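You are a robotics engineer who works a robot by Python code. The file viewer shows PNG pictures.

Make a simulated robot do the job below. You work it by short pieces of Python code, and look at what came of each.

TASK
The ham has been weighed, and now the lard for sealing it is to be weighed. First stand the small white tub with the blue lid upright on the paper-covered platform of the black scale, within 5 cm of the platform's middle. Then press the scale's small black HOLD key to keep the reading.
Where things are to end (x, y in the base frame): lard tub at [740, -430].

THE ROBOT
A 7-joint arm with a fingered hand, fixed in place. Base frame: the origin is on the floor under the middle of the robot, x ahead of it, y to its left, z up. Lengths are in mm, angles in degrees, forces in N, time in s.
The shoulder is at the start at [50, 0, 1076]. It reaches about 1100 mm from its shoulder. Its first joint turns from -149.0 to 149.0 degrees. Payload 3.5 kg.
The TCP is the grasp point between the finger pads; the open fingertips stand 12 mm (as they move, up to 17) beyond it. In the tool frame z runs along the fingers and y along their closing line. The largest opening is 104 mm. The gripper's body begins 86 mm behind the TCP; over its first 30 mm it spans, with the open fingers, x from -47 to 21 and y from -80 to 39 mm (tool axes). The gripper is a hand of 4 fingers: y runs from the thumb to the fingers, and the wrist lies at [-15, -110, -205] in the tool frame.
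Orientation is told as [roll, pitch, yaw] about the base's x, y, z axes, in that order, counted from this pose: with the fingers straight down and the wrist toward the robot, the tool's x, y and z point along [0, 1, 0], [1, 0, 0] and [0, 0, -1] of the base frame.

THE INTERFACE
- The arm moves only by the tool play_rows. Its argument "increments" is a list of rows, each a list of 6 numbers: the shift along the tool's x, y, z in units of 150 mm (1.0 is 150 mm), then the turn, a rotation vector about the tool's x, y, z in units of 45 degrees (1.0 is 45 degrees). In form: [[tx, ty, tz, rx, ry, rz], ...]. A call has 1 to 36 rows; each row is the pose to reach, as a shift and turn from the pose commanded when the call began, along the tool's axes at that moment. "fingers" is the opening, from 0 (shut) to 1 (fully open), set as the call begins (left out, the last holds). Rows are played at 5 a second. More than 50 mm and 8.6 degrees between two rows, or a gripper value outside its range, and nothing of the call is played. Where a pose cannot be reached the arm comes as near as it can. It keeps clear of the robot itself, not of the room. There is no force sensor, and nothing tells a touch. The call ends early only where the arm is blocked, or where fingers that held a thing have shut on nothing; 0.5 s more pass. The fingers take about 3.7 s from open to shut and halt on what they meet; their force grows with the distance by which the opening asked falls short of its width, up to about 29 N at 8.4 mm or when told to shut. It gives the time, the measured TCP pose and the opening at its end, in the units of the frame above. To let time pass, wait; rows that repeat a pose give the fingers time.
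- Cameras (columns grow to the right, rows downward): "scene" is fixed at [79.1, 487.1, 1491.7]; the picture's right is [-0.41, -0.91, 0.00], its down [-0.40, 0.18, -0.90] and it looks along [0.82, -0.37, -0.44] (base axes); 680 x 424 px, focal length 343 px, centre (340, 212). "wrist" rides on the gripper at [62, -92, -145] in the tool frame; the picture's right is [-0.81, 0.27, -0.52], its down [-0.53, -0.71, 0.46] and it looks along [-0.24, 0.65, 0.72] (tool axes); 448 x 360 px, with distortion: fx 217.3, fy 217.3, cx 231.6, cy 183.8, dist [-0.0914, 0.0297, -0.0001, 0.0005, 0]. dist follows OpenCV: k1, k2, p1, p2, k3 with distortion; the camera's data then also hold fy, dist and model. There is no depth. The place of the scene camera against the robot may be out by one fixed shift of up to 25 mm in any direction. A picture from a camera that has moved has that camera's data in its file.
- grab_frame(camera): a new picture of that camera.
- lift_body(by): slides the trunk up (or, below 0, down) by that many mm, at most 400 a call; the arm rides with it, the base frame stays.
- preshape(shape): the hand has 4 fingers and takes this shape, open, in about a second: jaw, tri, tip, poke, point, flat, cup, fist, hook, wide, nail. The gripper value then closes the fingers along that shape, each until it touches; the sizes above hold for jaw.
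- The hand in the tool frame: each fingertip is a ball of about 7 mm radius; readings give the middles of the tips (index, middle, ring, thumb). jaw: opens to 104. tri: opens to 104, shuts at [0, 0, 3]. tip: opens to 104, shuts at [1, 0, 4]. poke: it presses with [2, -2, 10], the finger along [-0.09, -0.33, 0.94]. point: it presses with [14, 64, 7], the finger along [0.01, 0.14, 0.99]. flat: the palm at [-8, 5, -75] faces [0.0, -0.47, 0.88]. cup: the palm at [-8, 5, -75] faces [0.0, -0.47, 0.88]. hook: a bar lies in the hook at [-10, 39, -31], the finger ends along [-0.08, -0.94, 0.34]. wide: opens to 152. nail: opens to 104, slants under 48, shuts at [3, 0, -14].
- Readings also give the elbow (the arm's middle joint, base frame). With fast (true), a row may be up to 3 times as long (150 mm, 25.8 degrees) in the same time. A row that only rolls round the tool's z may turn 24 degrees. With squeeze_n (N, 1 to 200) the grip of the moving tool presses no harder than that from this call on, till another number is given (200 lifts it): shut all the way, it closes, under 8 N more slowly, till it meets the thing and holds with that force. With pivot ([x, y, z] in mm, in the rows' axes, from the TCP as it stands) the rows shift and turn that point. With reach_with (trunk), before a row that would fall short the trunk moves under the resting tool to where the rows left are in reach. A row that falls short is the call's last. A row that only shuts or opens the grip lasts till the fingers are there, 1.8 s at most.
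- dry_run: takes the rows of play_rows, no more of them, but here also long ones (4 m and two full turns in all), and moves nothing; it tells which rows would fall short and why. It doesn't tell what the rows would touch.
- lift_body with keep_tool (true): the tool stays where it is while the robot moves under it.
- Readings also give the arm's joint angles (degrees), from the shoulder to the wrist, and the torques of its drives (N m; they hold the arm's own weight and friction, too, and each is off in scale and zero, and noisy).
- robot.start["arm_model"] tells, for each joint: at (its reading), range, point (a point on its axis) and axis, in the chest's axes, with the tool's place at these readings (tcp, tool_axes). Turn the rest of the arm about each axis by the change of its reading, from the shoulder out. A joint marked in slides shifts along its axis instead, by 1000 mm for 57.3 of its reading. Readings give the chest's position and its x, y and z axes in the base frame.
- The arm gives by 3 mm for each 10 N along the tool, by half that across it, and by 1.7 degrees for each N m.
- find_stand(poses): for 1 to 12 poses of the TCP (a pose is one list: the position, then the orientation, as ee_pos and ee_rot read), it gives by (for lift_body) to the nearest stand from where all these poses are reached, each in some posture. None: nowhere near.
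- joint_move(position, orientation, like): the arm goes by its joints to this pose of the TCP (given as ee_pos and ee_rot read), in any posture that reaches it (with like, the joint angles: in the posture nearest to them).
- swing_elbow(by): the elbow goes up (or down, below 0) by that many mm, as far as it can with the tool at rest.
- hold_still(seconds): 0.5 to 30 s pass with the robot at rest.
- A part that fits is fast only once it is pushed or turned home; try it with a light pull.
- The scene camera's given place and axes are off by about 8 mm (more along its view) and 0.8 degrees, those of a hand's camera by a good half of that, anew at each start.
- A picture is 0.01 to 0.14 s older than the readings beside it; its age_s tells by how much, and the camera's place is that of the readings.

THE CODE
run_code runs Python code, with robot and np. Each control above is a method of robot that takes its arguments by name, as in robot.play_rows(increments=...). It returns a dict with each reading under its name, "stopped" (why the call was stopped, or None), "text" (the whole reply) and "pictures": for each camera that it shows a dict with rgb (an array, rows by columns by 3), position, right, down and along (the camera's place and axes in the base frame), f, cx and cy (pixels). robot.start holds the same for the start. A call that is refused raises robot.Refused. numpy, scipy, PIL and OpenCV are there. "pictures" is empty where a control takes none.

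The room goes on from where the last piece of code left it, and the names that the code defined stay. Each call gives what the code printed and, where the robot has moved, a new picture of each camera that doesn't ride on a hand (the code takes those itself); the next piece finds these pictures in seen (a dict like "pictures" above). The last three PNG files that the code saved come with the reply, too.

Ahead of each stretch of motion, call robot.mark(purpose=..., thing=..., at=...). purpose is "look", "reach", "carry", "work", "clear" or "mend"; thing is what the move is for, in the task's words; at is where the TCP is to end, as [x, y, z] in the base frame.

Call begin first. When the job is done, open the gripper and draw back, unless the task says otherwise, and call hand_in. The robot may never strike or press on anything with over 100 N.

Request:
begin()

```text
The code runs in /workdir/runs/start0.
time_s: 0.0
ee_pos: [454.0, -337.2, 1217.0]
ee_rot: [0.0, -0.1, 0.0]
grip_width: 104.0
shape: jaw
fingertips: [[6.7, 58.0, 3.2], [-12.0, 58.6, 4.3], [-28.8, 59.3, 0.0], [0.3, -59.0, 1.7]]
joint angles: [50.1, 127.0, 6.6, 3.4, 27.9, -99.9, -38.5]
joint torques: [-0.19, 12.35, 20.51, 15.15, 0.4, 0.45, 0.1]
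elbow: [296.4, -288.8, 1361.8]
trunk travel left (down, up): [-561.0, 149.0]
chest position: [-0.2, -0.4, 1075.3]
chest axes: [[1.0, -0.0002, 0.0007], [0.0002, 1.0, 0.0001], [-0.0007, -0.0001, 1.0]]
at 0 s; pictures: scene
```

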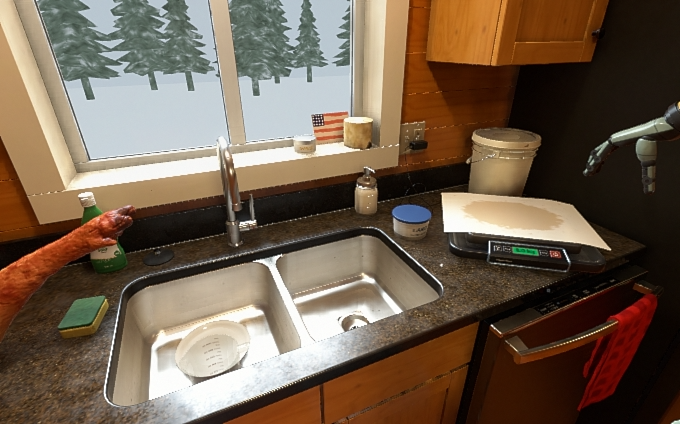

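```python
import cv2, json
from PIL import Image
print({k:(v if k not in('pictures',) else list(v)) for k,v in robot.start.items()})
s=robot.grab_frame(camera='scene'); w=robot.grab_frame(camera='wrist')
S=s['pictures']['scene']; W=w['pictures']['wrist']
for P in (S,W):
    print({k:v for k,v in P.items() if k!='rgb'})
def crop(P,x0,y0,x1,y1,k,name):
    im=P['rgb'] if isinstance(P,dict) else P
    Image.fromarray(im[y0:y1,x0:x1]).resize(((x1-x0)*k,(y1-y0)*k),Image.BICUBIC).save(name)
crop(S,340,110,680,320,4,'a.png')
crop(W,0,0,448,360,2,'b.png')
crop(S,470,225,590,285,10,'c.png')
```

```text
{'stopped': None, 'text': 'time_s: 0.0\nee_pos: [454.0, -337.2, 1217.0]\nee_rot: [0.0, -0.1, 0.0]\ngrip_width: 104.0\nshape: jaw\nfingertips: [[6.7, 58.0, 3.2], [-12.0, 58.6, 4.3], [-28.8, 59.3, 0.0], [0.3, -59.0, 1.7]]\njoint angles: [50.1, 127.0, 6.6, 3.4, 27.9, -99.9, -38.5]\njoint torques: [-0.19, 12.35, 20.51, 15.15, 0.4, 0.45, 0.1]\nelbow: [296.4, -288.8, 1361.8]\ntrunk travel left (down, up): [-561.0, 149.0]\nchest position: [-0.2, -0.4, 1075.3]\nchest axes: [[1.0, -0.0002, 0.0007], [0.0002, 1.0, 0.0001], [-0.0007, -0.0001, 1.0]]', 'time_s': 0.0, 'ee_pos': [454.0, -337.2, 1217.0], 'ee_rot': [0.0, -0.1, 0.0], 'grip_width': 104.0, 'shape': 'jaw', 'fingertips': [[6.7, 58.0, 3.2], [-12.0, 58.6, 4.3], [-28.8, 59.3, 0.0], [0.3, -59.0, 1.7]], 'joint angles': [50.1, 127.0, 6.6, 3.4, 27.9, -99.9, -38.5], 'joint torques': [-0.19, 12.35, 20.51, 15.15, 0.4, 0.45, 0.1], 'elbow': [296.4, -288.8, 1361.8], 'trunk travel left (down, up)': [-561.0, 149.0], 'chest position': [-0.2, -0.4, 1075.3], 'chest axes': [[1.0, -0.0002, 0.0007], [0.0002, 1.0, 0.0001], [-0.0007, -0.0001, 1.0]], 'pictures': ['scene', 'wrist'], 'arm_model': {'at': [50.09, 126.97, 6.58, 3.41, 27.93, -99.89, -38.46], 'range':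 [[-147.0, 147.0], [38.0, 138.0], [0.0, 14.0], [0.0, 14.0], [-164.0, 164.0], [-115.0, 115.0], [-172.0, 172.0]], 'point': [[50.6, 0.1, -129.4], [50.7, 0.1, 0.6], [253.3, -241.8, 238.0], [294.0, -290.5, 285.7], [294.0, -290.5, 285.7], [345.3, -351.8, 345.9], [384.4, -351.8, 293.9]], 'axis': [[-0.0007, -0.0001, -1.0], [-0.767, -0.6416, 0.0006], [0.513, -0.6127, 0.6011], [0.513, -0.6127, 0.6011], [0.513, -0.6127, 0.6011], [-0.4972, -0.783, -0.3738], [0.6013, -0.0003, -0.799]], 'slides': [False, False, True, True, False, False, False], 'tcp': [455.7, -336.8, 140.5], 'tool_axes': [[0.0002, 1.0, -0.0002], [1.0, -0.0002, -0.0007], [-0.0007, -0.0002, -1.0]]}}
{'position': array([  79.1,  487.1, 1491.7]), 'right': array([-0.4073, -0.9133,  0.    ]), 'down': array([-0.4013,  0.179 , -0.8983]), 'along': array([ 0.8204, -0.3659, -0.4394]), 'f': 343.1, 'cx': 340.0, 'cy': 212.0, 'age_s': 0.063}
{'position': array([ 361.8, -273.4, 1359.5]), 'right': array([ 0.2756, -0.8112,  0.5157]), 'down': array([-0.7142, -0.5318, -0.455 ]), 'along': array([ 0.6434, -0.2429, -0.726 ]), 'f': 217.3, 'cx': 231.6, 'cy': 183.8, 'fy': 217.3, 'dist': array([-0.0914,  0.0297, -0.0001,  0.0005,  0.    ]), 'model': 'radial', 'age_s': 0.084}
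at 0 s; pictures: a.png, b.png, c.png
```

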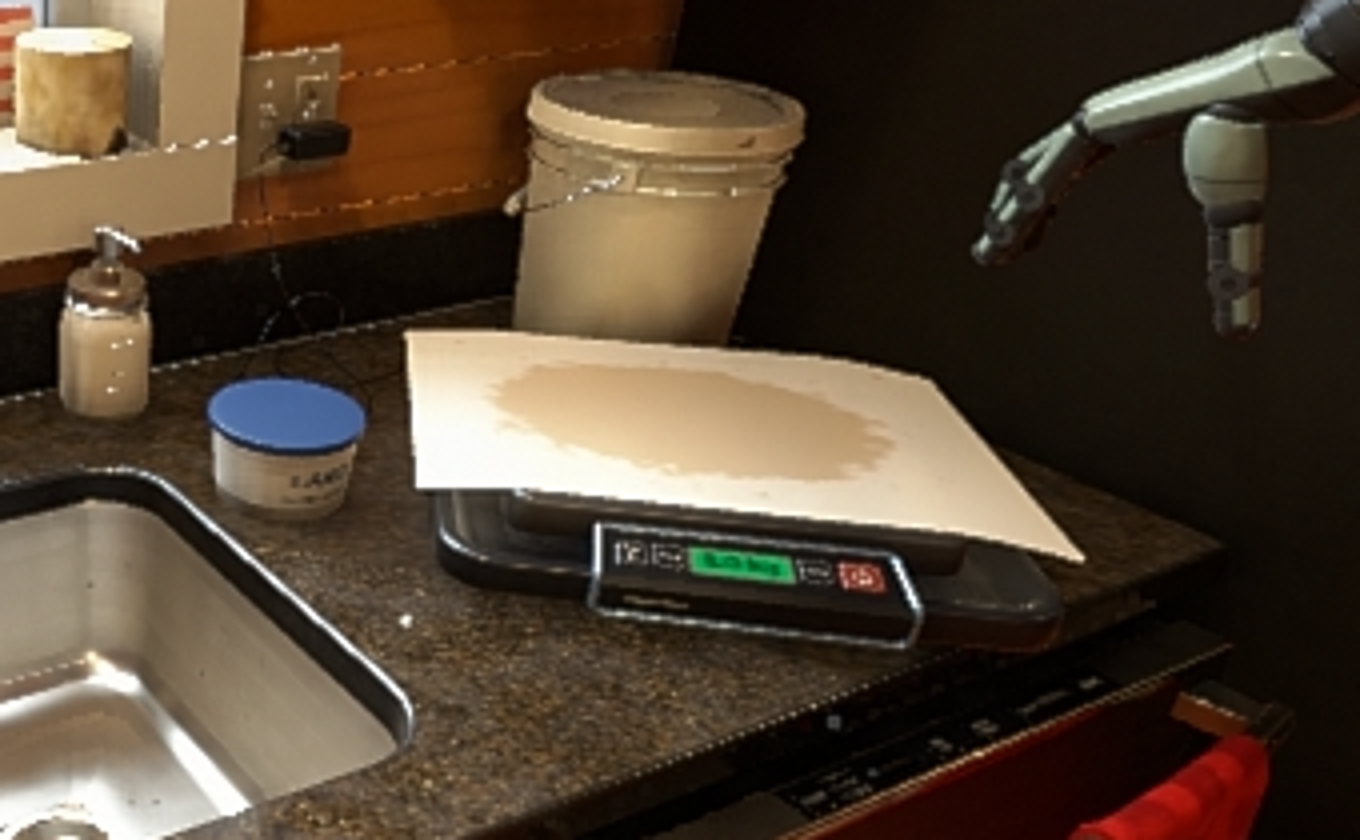

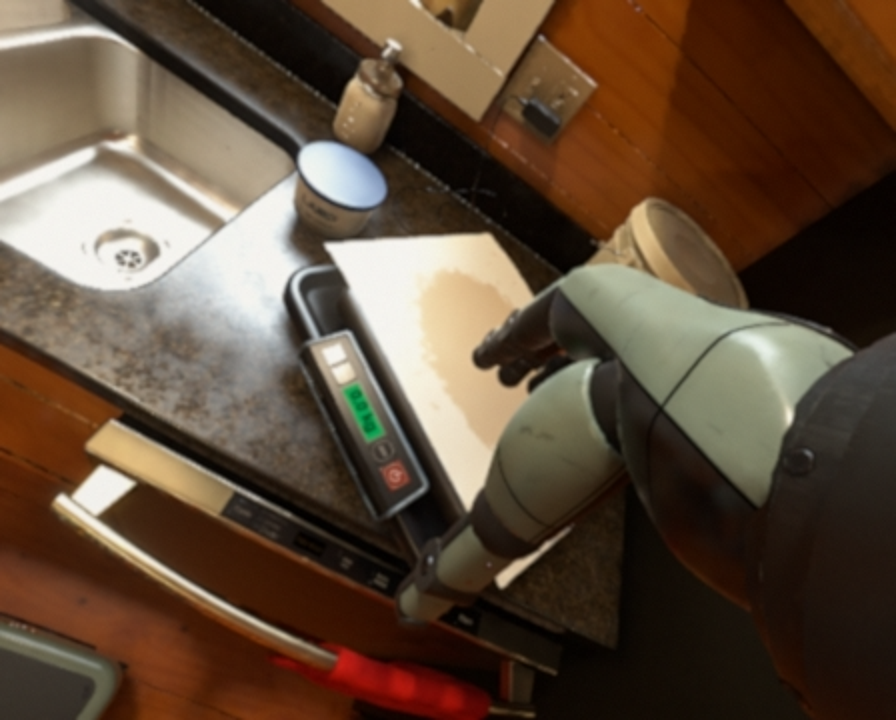

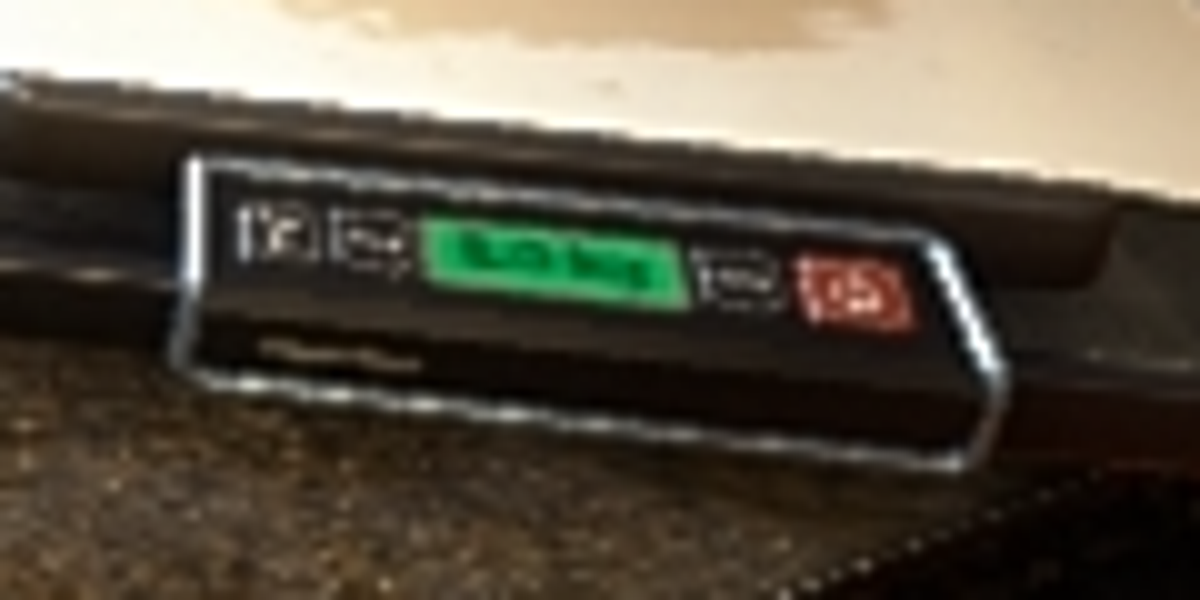

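```python
def avg(cam,n=8):
    fs=[robot.grab_frame(camera=cam)['pictures'][cam] for _ in range(n)]
    P=dict(fs[-1]); P['rgb']=np.clip(np.mean([f['rgb'].astype(float) for f in fs],0)+.5,0,255).astype(np.uint8); return P
S0=avg('scene'); W0=avg('wrist')
def ray(P,u,v):
    if 'dist' in P:
        K=np.array([[P['f'],0,P['cx']],[0,P['fy'],P['cy']],[0,0,1]])
        x,y=cv2.undistortPoints(np.array([[[u,v]]],float),K,np.array(P['dist']))[0,0]
    else: x,y=(u-P['cx'])/P['f'],(v-P['cy'])/P['f']
    d=x*np.array(P['right'])+y*np.array(P['down'])+np.array(P['along']); return np.array(P['position'],float),d/np.linalg.norm(d)
def proj(P,X):
    X=np.atleast_2d(X)-P['position']; c=np.stack([X@P['right'],X@P['down'],X@P['along']],1)
    K=np.array([[P['f'],0,P['cx']],[0,P.get('fy',P['f']),P['cy']],[0,0,1]])
    return cv2.projectPoints(c.astype(float),np.zeros(3),np.zeros(3),K,np.array(P.get('dist',np.zeros(5)),float))[0][:,0]
def tri(*obs):
    A=np.zeros((3,3));b=np.zeros(3);rs=[]
    for P,u,v in obs:
        o,d=ray(P,u,v);M=np.eye(3)-np.outer(d,d);A+=M;b+=M@o;rs.append((o,M))
    X=np.linalg.solve(A,b); return X.round(1),[round(float(np.linalg.norm(M@(X-o))),1) for o,M in rs]
def onz(P,u,v,z):
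    o,d=ray(P,u,v); return (o+d*(z-o[2])/d[2]).round(1)
crop(S0,380,190,450,250,14,'a.png')
crop(W0,135,55,205,125,14,'b.png')
crop(W0,135,155,235,275,8,'c.png')
print(robot.grab_frame(camera='scene')['text'])
```

```text
taken
at 0 s; pictures: a.png, b.png, c.png
```

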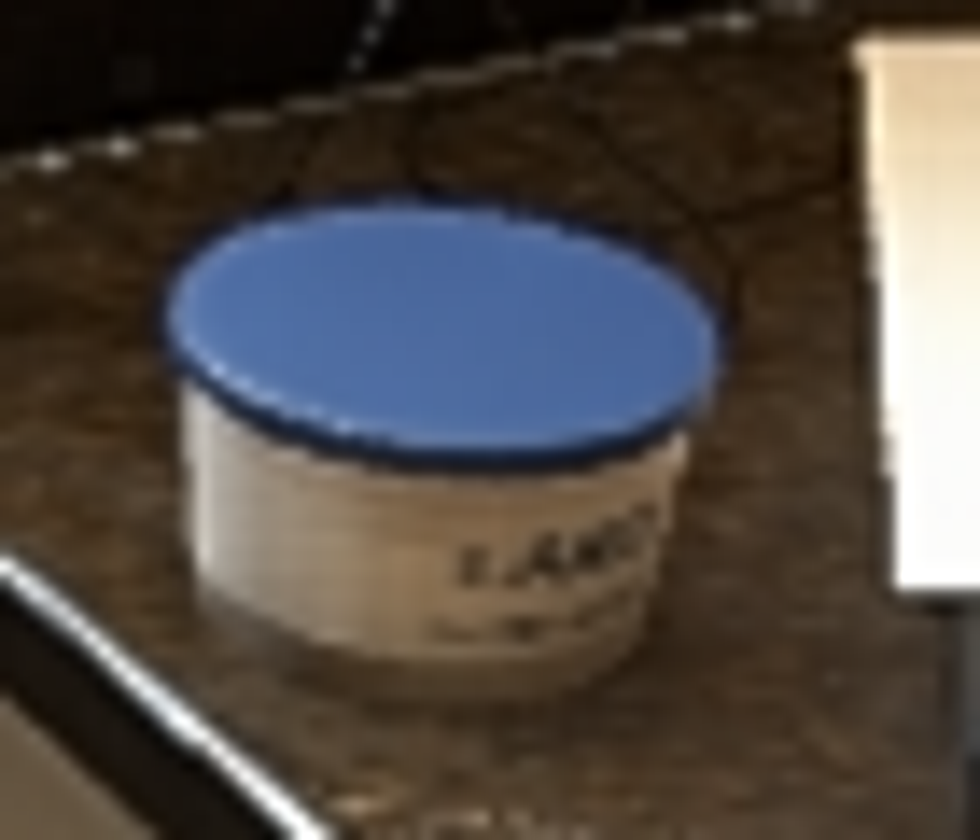

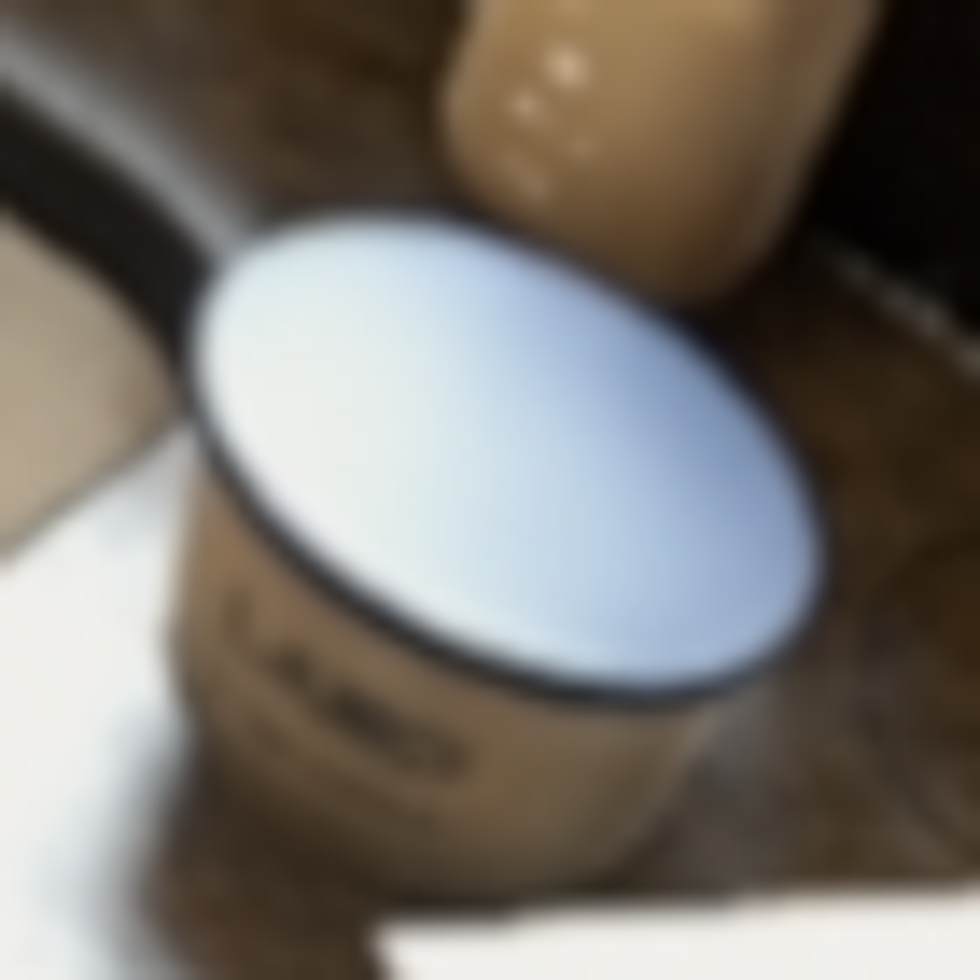

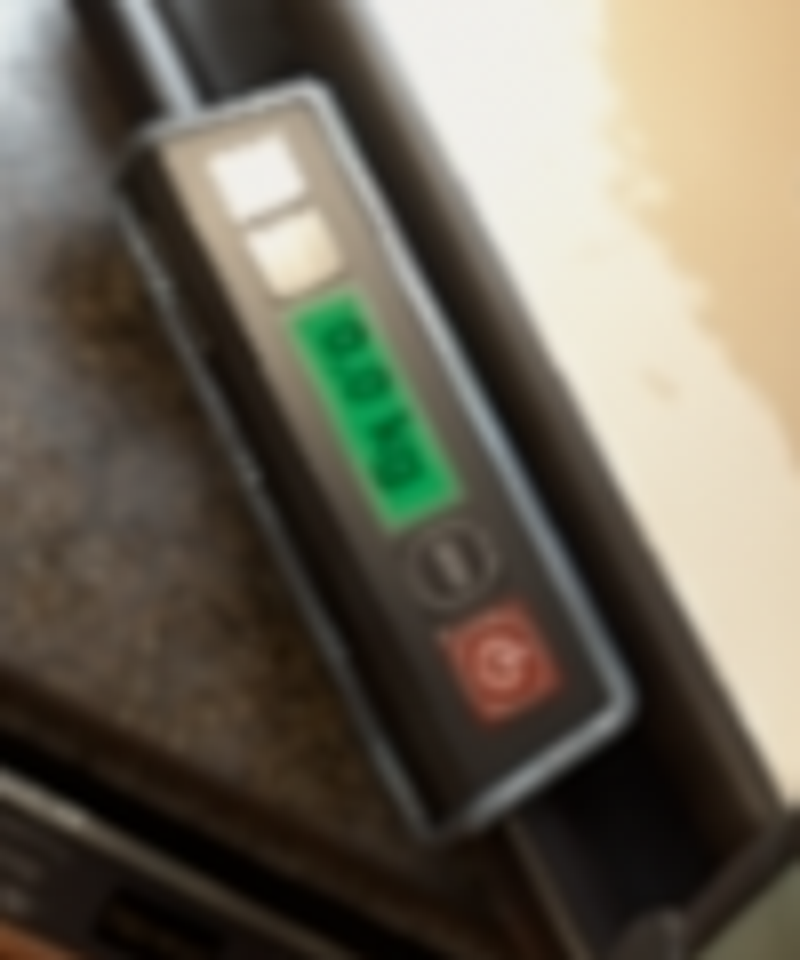

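```python
pts={
'lid':((380+443/14,190+325/14),(135+510/14,55+450/14)),
'red':((470+85.5,225+29.3),(135+503/8,155+663/8)),
'k3':((470+73.8,225+28.0),(135+452/8,155+567/8)),
'k2':((470+37.2,225+24.2),(135+295/8,155+253/8)),
'k1':((470+27.8,225+23.2),(135+257/8,155+177/8)),
'lcd':((470+55.5,225+26.3),(135+377/8,155+410/8)),
'paperFL':((380+893/14,190+592/14),(135+370/14,55+925/14)),
'paperBL':((380+853/14,190+38/14),(490/2,233/2)),
'paperFR':((340+1084/4,110+561/4),(499/2,588/2)),
'drain':((353.5,323),(127/2,257/2)),
'soaptop':((340+103/4,110+233/4),(394/2,45/2)),
'counterFR':((340+1226/4,110+548/4),(617/2,648/2)),
}
for k,(a,b) in pts.items(): print(k,tri((S0,*a),(W0,*b)))
for i,t in enumerate(robot.start['fingertips']):
    X=np.array([454+t[1],-337.2+t[0],1217-t[2]]); print(i,proj(S0,X),proj(W0,X))
crop(S0,570,100,680,210,9,'a.png')
crop(W0,180,140,330,330,5,'b.png')
```

```text
lid (array([ 891.8, -137.2,  983.4]), [15.8, 15.8])
red (array([ 550.9, -375.6,  972.7]), [11.7, 11.7])
k3 (array([ 568.9, -354.3,  970.6]), [12.8, 12.8])
k2 (array([ 627.8, -281.7,  965.8]), [13.0, 13.0])
k1 (array([ 643.3, -262.6,  964.5]), [13.4, 13.4])
lcd (array([ 599. , -320.2,  966.5]), [12.8, 12.8])
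paperFL (array([ 774.5, -176.1,  966.4]), [13.8, 13.8])
paperBL (array([1025.6, -366.1,  964.2]), [16.4, 16.4])
paperFR (array([ 490.2, -505.7,  991. ]), [10.3, 10.3])
drain (array([789.3, 109.2, 687.8]), [24.8, 24.8])
soaptop (array([1109. ,  -76. , 1078.2]), [14.6, 14.6])
counterFR (array([ 497.8, -709.5,  948.1]), [8.3, 8.3])
0 [[592.05698589 180.8745186 ]] [[244.23090109 173.14148574]]
1 [[596.90921056 180.04733796]] [[258.33216844 183.216157  ]]
2 [[601.88358813 177.1337252 ]] [[273.66031097 189.50014455]]
3 [[653.81421231 198.93396323]] [[211.10309071 297.15760476]]
at 0 s; pictures: a.png, b.png
```

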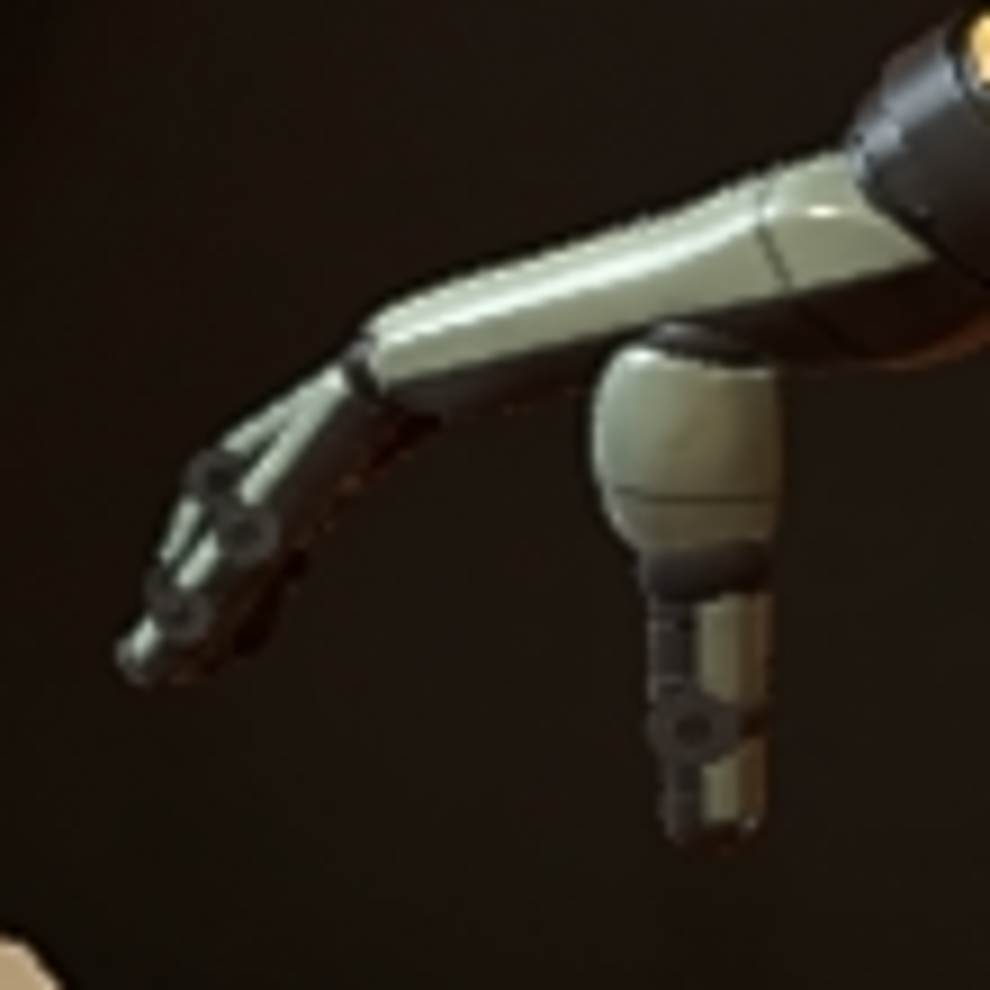

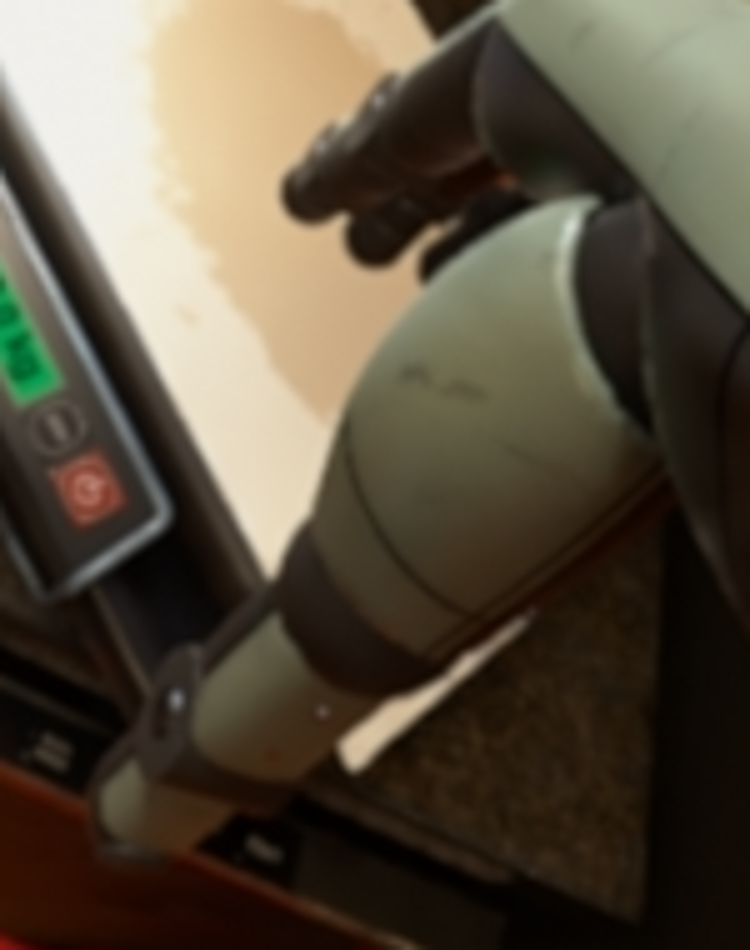

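```python
from scipy.spatial.transform import Rotation as Rot
from scipy.optimize import least_squares
R0=np.array([[0,1,0],[1,0,0],[0,0,-1.]]).T
def Rtool(rpy): return Rot.from_euler('xyz',rpy,degrees=True).as_matrix()@R0
def rpy_of(R): return Rot.from_matrix(R@R0.T).as_euler('xyz',degrees=True)
def adj(P,p):
    C=np.stack([P['right'],P['down'],P['along']],1); U,_,Vt=np.linalg.svd(C); C=U@Vt
    Q=dict(P); Q['position']=np.array(P['position'])+C@p[:3]
    C2=C@Rot.from_rotvec(np.radians(p[3:6])).as_matrix()
    Q['right'],Q['down'],Q['along']=C2.T; return Q
names=list(pts)
tipsT=np.array([[6,59,3],[-11,59,4],[0,-60,2.]])
tipsB=np.array(robot.start['ee_pos'])+tipsT@Rtool(robot.start['ee_rot']).T
tipW=np.array([[241.4,179],[255,188],[206,304.4]])-.5
tipS=np.array([[586,173.0],[649.1,191.1]])
def res(x):
    Sa=adj(S0,x[:6]);Wa=adj(W0,x[6:12]);X=x[12:].reshape(-1,3)
    r=[x[:3]/14,x[3:6]/.6,x[6:9]/3.5,x[9:12]/.4]
    r.append((proj(Sa,X)-np.array([pts[k][0] for k in names])).ravel()/.6)
    r.append((proj(Wa,X)+.5-np.array([pts[k][1] for k in names])).ravel()/.6)
    r.append((proj(Wa,tipsB)-tipW).ravel()/1.2)
    r.append((proj(Sa,tipsB[[0,2]])-tipS).ravel()/1.)
    z=X[[names.index(k) for k in('red','k3','k2','k1')],2]; r.append((z-z.mean())/.5)
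    return np.concatenate(r)
x0=np.concatenate([np.zeros(12)]+[tri((S0,*pts[k][0]),(W0,*pts[k][1]))[0] for k in names])
o=least_squares(res,x0,loss='soft_l1');x=o.x
np.set_printoptions(suppress=True,precision=2,linewidth=150)
print(x[:12],o.cost); sd=np.sqrt(np.diag(np.linalg.inv(o.jac.T@o.jac)))
for i,k in enumerate(names): print(k,x[12+3*i:15+3*i],sd[12+3*i:15+3*i])
print(o.fun)
Sa=adj(S0,x[:6]);Wa=adj(W0,x[6:12]);cal=x[:12].copy()
```

```text
[11.16 15.36 -0.78 -0.2  -0.03 -0.19  3.57 -3.89 -1.86  0.26  0.06  0.2 ] 12.603550472147774
lid [ 883.45 -137.98  982.31] [9.22 3.6  6.91]
red [ 551.84 -381.59  959.58] [3.39 3.11 5.71]
k3 [ 568.79 -358.72  959.54] [3.56 2.88 5.7 ]
k2 [ 625.43 -283.17  959.51] [4.38 2.48 5.71]
k1 [ 640.13 -263.6   959.49] [4.61 2.47 5.71]
lcd [ 597.9  -322.84  957.97] [4.09 2.72 6.05]
paperFL [ 768.59 -176.57  964.37] [7.05 3.06 6.76]
paperBL [1014.38 -363.82  964.34] [12.5   5.06  8.18]
paperFR [ 493.91 -523.37  970.15] [3.24 5.62 6.55]
drain [785.5  111.77 691.62] [ 8.88  6.87 13.68]
soaptop [1095.34  -77.43 1078.43] [13.57  4.77  6.61]
counterFR [ 507.03 -749.98  916.23] [ 5.38 14.06 10.89]
[ 0.8   1.1  -0.06 -0.33 -0.04 -0.32  1.02 -1.11 -0.53  0.66  0.16  0.49  0.08  0.25 -0.59  0.1   0.02  0.17 -0.16 -0.5   0.03 -0.6  -0.19 -0.23
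 -0.28 -0.71  0.13  0.48  0.22  0.12  0.6   1.49 -0.07 -0.53 -0.01 -0.    0.1  -0.19  0.1   0.44  0.06 -0.06 -0.15  0.29 -0.2   0.13 -0.06  0.23
 -0.23  0.54  0.21 -0.35  0.   -0.21  0.4  -7.32 -0.24  0.31  0.    0.01  0.31 -0.74 -0.44 -0.46  0.32  0.27  1.14  0.41 -0.25  0.28  0.1   0.02
 -0.03 -0.09]
at 0 s; pictures: none, as the robot has not moved
```

```python
def circ(c,r,n=90):
    t=np.linspace(0,2*np.pi,n); return np.array(c)+np.stack([r*np.cos(t),r*np.sin(t),0*t],1)
def overlay(P,curves,x0,y0,x1,y1,k,name):
    im=np.array(Image.fromarray(P['rgb'][y0:y1,x0:x1]).resize(((x1-x0)*k,(y1-y0)*k),Image.BICUBIC))
    off=.5 if 'dist' in P else 0
    for c in curves:
        uv=(proj(P,c)+off-[x0,y0])*k
        for p in uv: cv2.circle(im,(int(round(p[0])),int(round(p[1]))),2,(255,0,0),-1)
    Image.fromarray(im).save(name)
cs=[circ([884,-138,982],61),circ([884,-138,915],50)]
overlay(Sa,cs,380,190,450,250,14,'a.png');overlay(Wa,cs,135,55,205,125,14,'b.png')
for n,uv in dict(soapbase=(366,213),scaleFL=(450,250),sinkR=(442,287),cab=(495,66)).items(): print(n,onz(Sa,*uv,914 if n!='cab' else 1400))
print(robot.find_stand(poses=[[884,-138,950,0,0,0],[884,-138,1080,0,0,0],[740,-430,1000,0,0,-20],[600,-320,970,0,0,-30]])['text'])
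```

```text
soapbase [1066.1  -69.9  914. ]
scaleFL [ 739.7 -185.8  914. ]
sinkR [607.4 -49.  914. ]
cab [1127.2 -638.1 1400. ]
by: 100.0
at 0 s; pictures: scene, a.png, b.png
```

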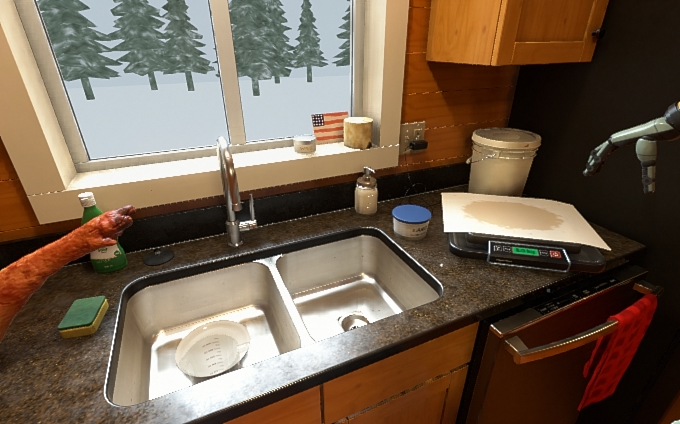

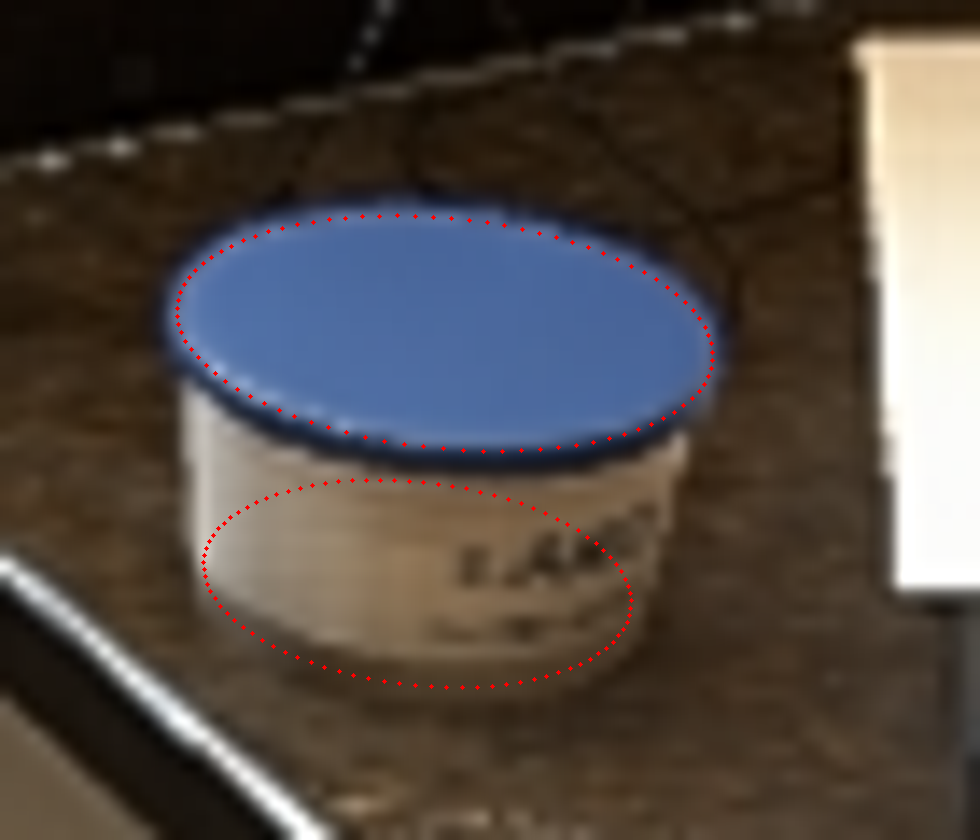

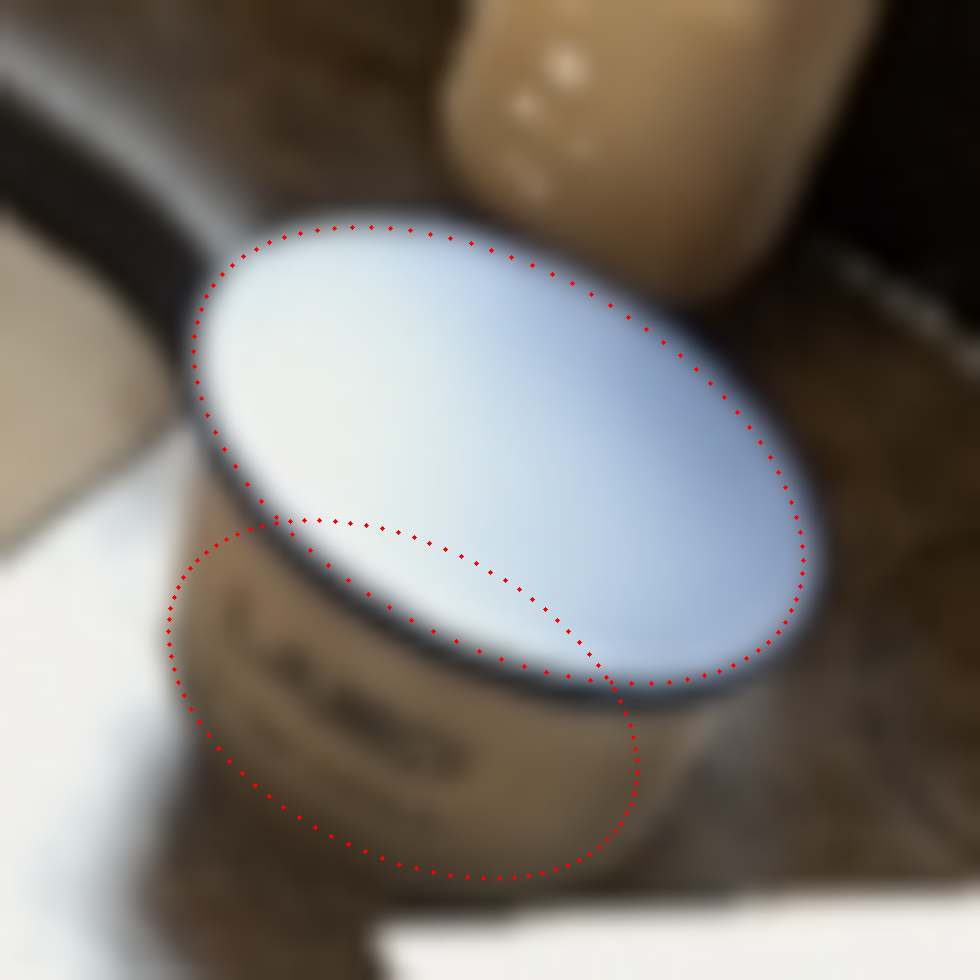

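```python
for p in [[884,-138,950,0,0,0],[884,-138,1080,0,0,0],[740,-430,1000,0,0,-20],[600,-320,970,0,0,-30],[740,-430,1000,0,0,0],[740,-430,1060,0,0,0],[884,-138,950,0,0,-10]]:
    print(p,robot.find_stand(poses=[p])['text'])
cmdP=np.array(robot.start['ee_pos']);cmdR=Rtool(robot.start['ee_rot'])
def rows_of(poses,P=None,R=None):
    P=cmdP if P is None else P; R=cmdR if R is None else R
    return [list(map(float,np.r_[R.T@(p-P)/150,Rot.from_matrix(R.T@r).as_rotvec(degrees=True)/45])) for p,r in poses]
path=[([860,-145,1060],[0,0,0]),([884,-138,950],[0,0,0]),([884,-138,1040],[0,0,0]),([740,-430,1040],[0,0,-20]),([740,-430,1000],[0,0,-20])]
print(robot.dry_run(increments=rows_of([(np.array(p,float),Rtool(r)) for p,r in path]))['text'])
```

```text
[884, -138, 950, 0, 0, 0] by: 0.0
[884, -138, 1080, 0, 0, 0] by: 100.0
[740, -430, 1000, 0, 0, -20] by: 100.0
[600, -320, 970, 0, 0, -30] by: 0.0
[740, -430, 1000, 0, 0, 0] by: 100.0
[740, -430, 1060, 0, 0, 0] by: 100.0
[884, -138, 950, 0, 0, -10] by: 0.0
every row is in reach
fingertips at the last pose, as now bent (base frame): [[797.0, -444.0, 996.0], [792.0, -460.0, 995.0], [786.0, -476.0, 999.0], [685.0, -410.0, 997.0]]
at 0 s; pictures: scene
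```

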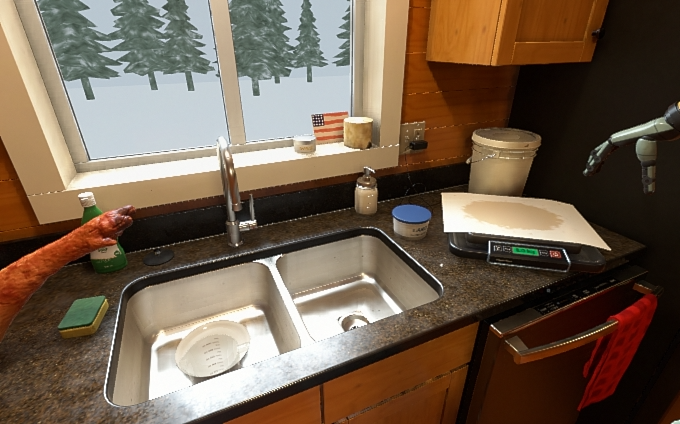

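```python
robot.mark(purpose='reach',thing='lard tub',at=[884,-138,960])
r=robot.preshape(shape='wide');print(r['text'])
S1=avg('scene');W1=avg('wrist');r1=r
def bright(P,g=.6):
    return (255*(P['rgb']/255.)**g).astype(np.uint8)
crop(bright(S1),560,100,680,210,9,'a.png');crop(bright(W1),0,0,448,360,2,'b.png');crop(bright(S0),560,100,680,210,9,'c.png')
def ony(P,u,v,y):
    o,d=ray(P,u,v); return (o+d*(y-o[1])/d[1])
for n,(u,v,xt) in dict(mcp=(365,365,12),pip=(248,533,14),dip=(180,612,14),tip=(140,660,6),thip=(693,727,8),ttip=(712,820,0),tmcp=(708,570,0),tb=(690,360,0)).items():
    X=ony(Sa,570+u/9,100+v/9,-337.2+xt); print(n,cmdR.T@(X-cmdP))
```

```text
time_s: 0.9
ee_pos: [453.9, -336.9, 1217.2]
ee_rot: [0.0, -0.2, 0.0]
grip_width: 150.3
shape: wide
fingertips: [[6.4, 80.9, -14.0], [-10.6, 83.1, -12.4], [-28.3, 82.3, -16.5], [0.1, -83.2, -14.4]]
joint angles: [50.1, 127.0, 6.6, 3.4, 28.0, -99.9, -38.4]
joint torques: [-0.08, 12.11, 20.71, 15.97, 0.4, 0.46, 0.08]
elbow: [294.1, -291.6, 1361.6]
trunk travel left (down, up): [-561.0, 149.0]
chest position: [-0.2, -0.4, 1075.3]
chest axes: [[1.0, 0.0, 0.0007], [0.0, 1.0, 0.0001], [-0.0007, -0.0001, 1.0]]
mcp [ 12.    32.61 -79.26]
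pip [ 14.    43.65 -35.82]
dip [ 14.    52.58 -12.99]
tip [ 6.   62.32  3.93]
thip [  8.   -53.37 -19.39]
ttip [  0.   -60.22   1.33]
tmcp [  0.   -41.18 -50.42]
tb [  0.   -22.94 -92.43]
at 1 s; pictures: scene, a.png, b.png, c.png
```

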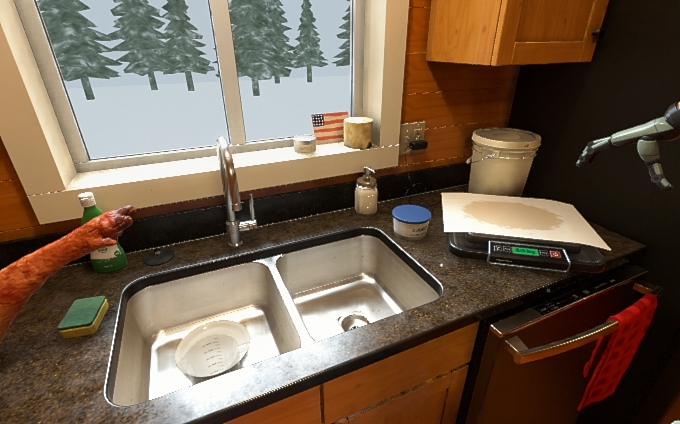

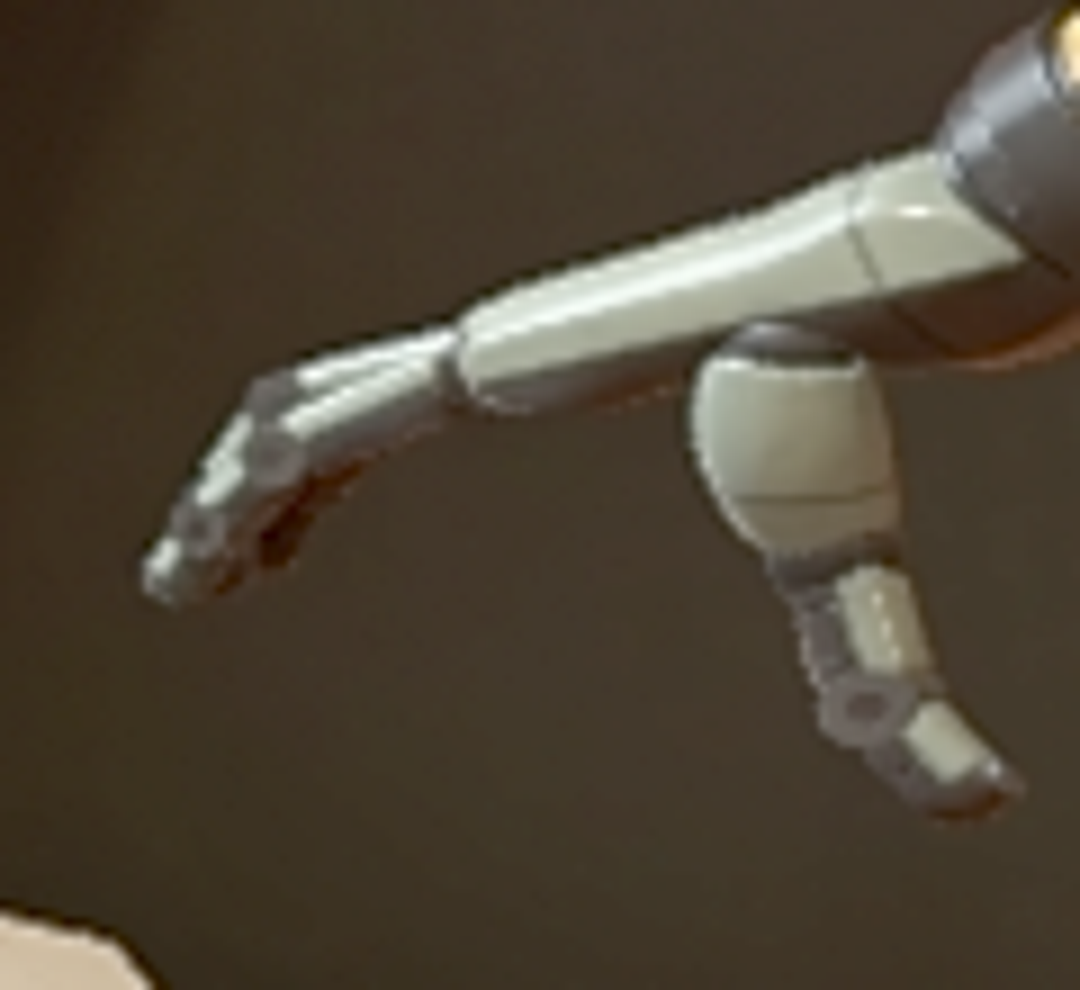

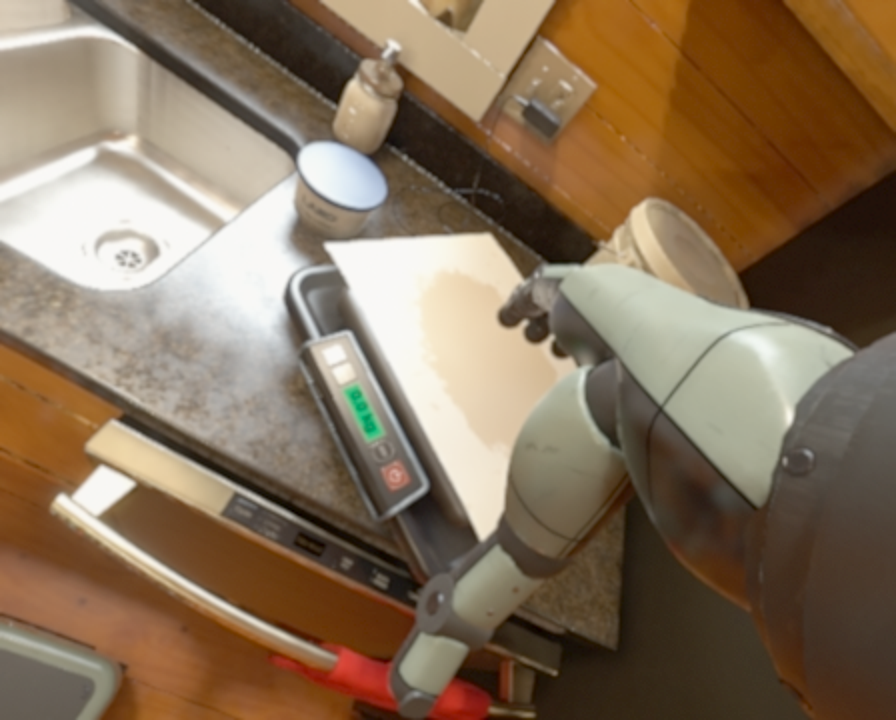

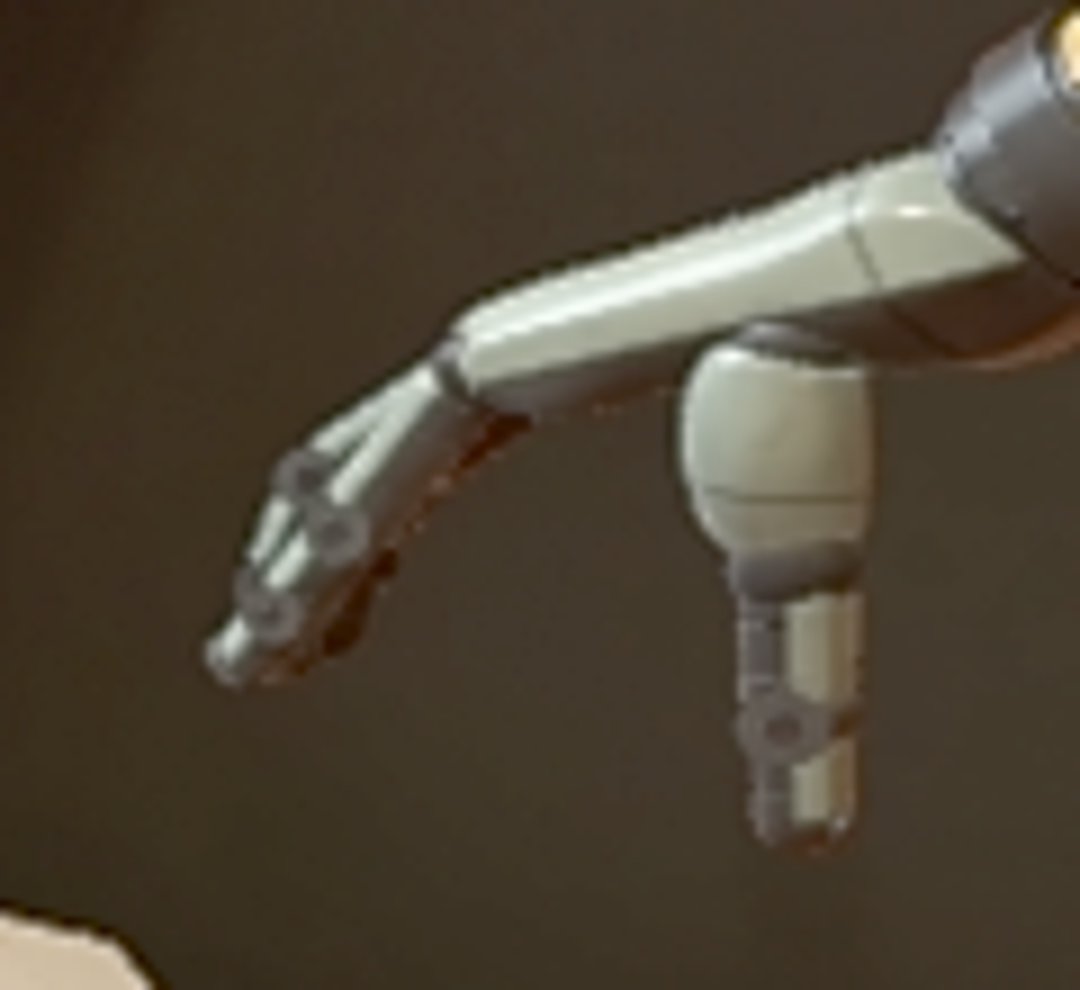

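```python
def toT(X): return cmdR.T@(X-cmdP)
for n,(u,v,xt) in dict(mcp=(455,365,14),pip=(275,455,16),dip=(198,530,15),tip=(165,578,6),thip=(862,707,9),ttip=(985,787,0),tmcp=(825,565,0),tb=(780,360,0)).items():
    X=ony(Sa,560+u/9,100+v/9,-337.2+xt); print(n,toT(X))
S1a=adj(S1,cal[:6]);W1a=adj(W1,cal[6:])
print('thumb ip wide',toT(tri((S1a,560+862/9,100+707/9),(W1a,437/2-.5,598/2-.5))[0]))
print('thumb ip jaw',toT(tri((Sa,570+693/9,100+727/9),(Wa,180+168/5-.5,140+712/5-.5))[0]))
crop(bright(W1),180,240,300,360,8,'a.png');crop(bright(W1),235,115,325,205,10,'b.png');crop(bright(W0),180,220,300,340,8,'c.png')
try:
    import mujoco; print('mj')
except Exception as e: print(e)
```

```text
mcp [ 14.    31.57 -79.71]
pip [ 16.    62.26 -50.37]
dip [ 15.    74.72 -27.67]
tip [  6.    84.   -11.09]
thip [  9.   -65.55 -28.43]
ttip [  0.   -87.58 -16.8 ]
tmcp [  0.   -45.46 -52.85]
tb [  0.   -22.94 -92.43]
thumb ip wide [  6.2  -62.45 -27.51]
thumb ip jaw [  8.9  -52.37 -19.69]
mj
at 1 s; pictures: a.png, b.png, c.png
```

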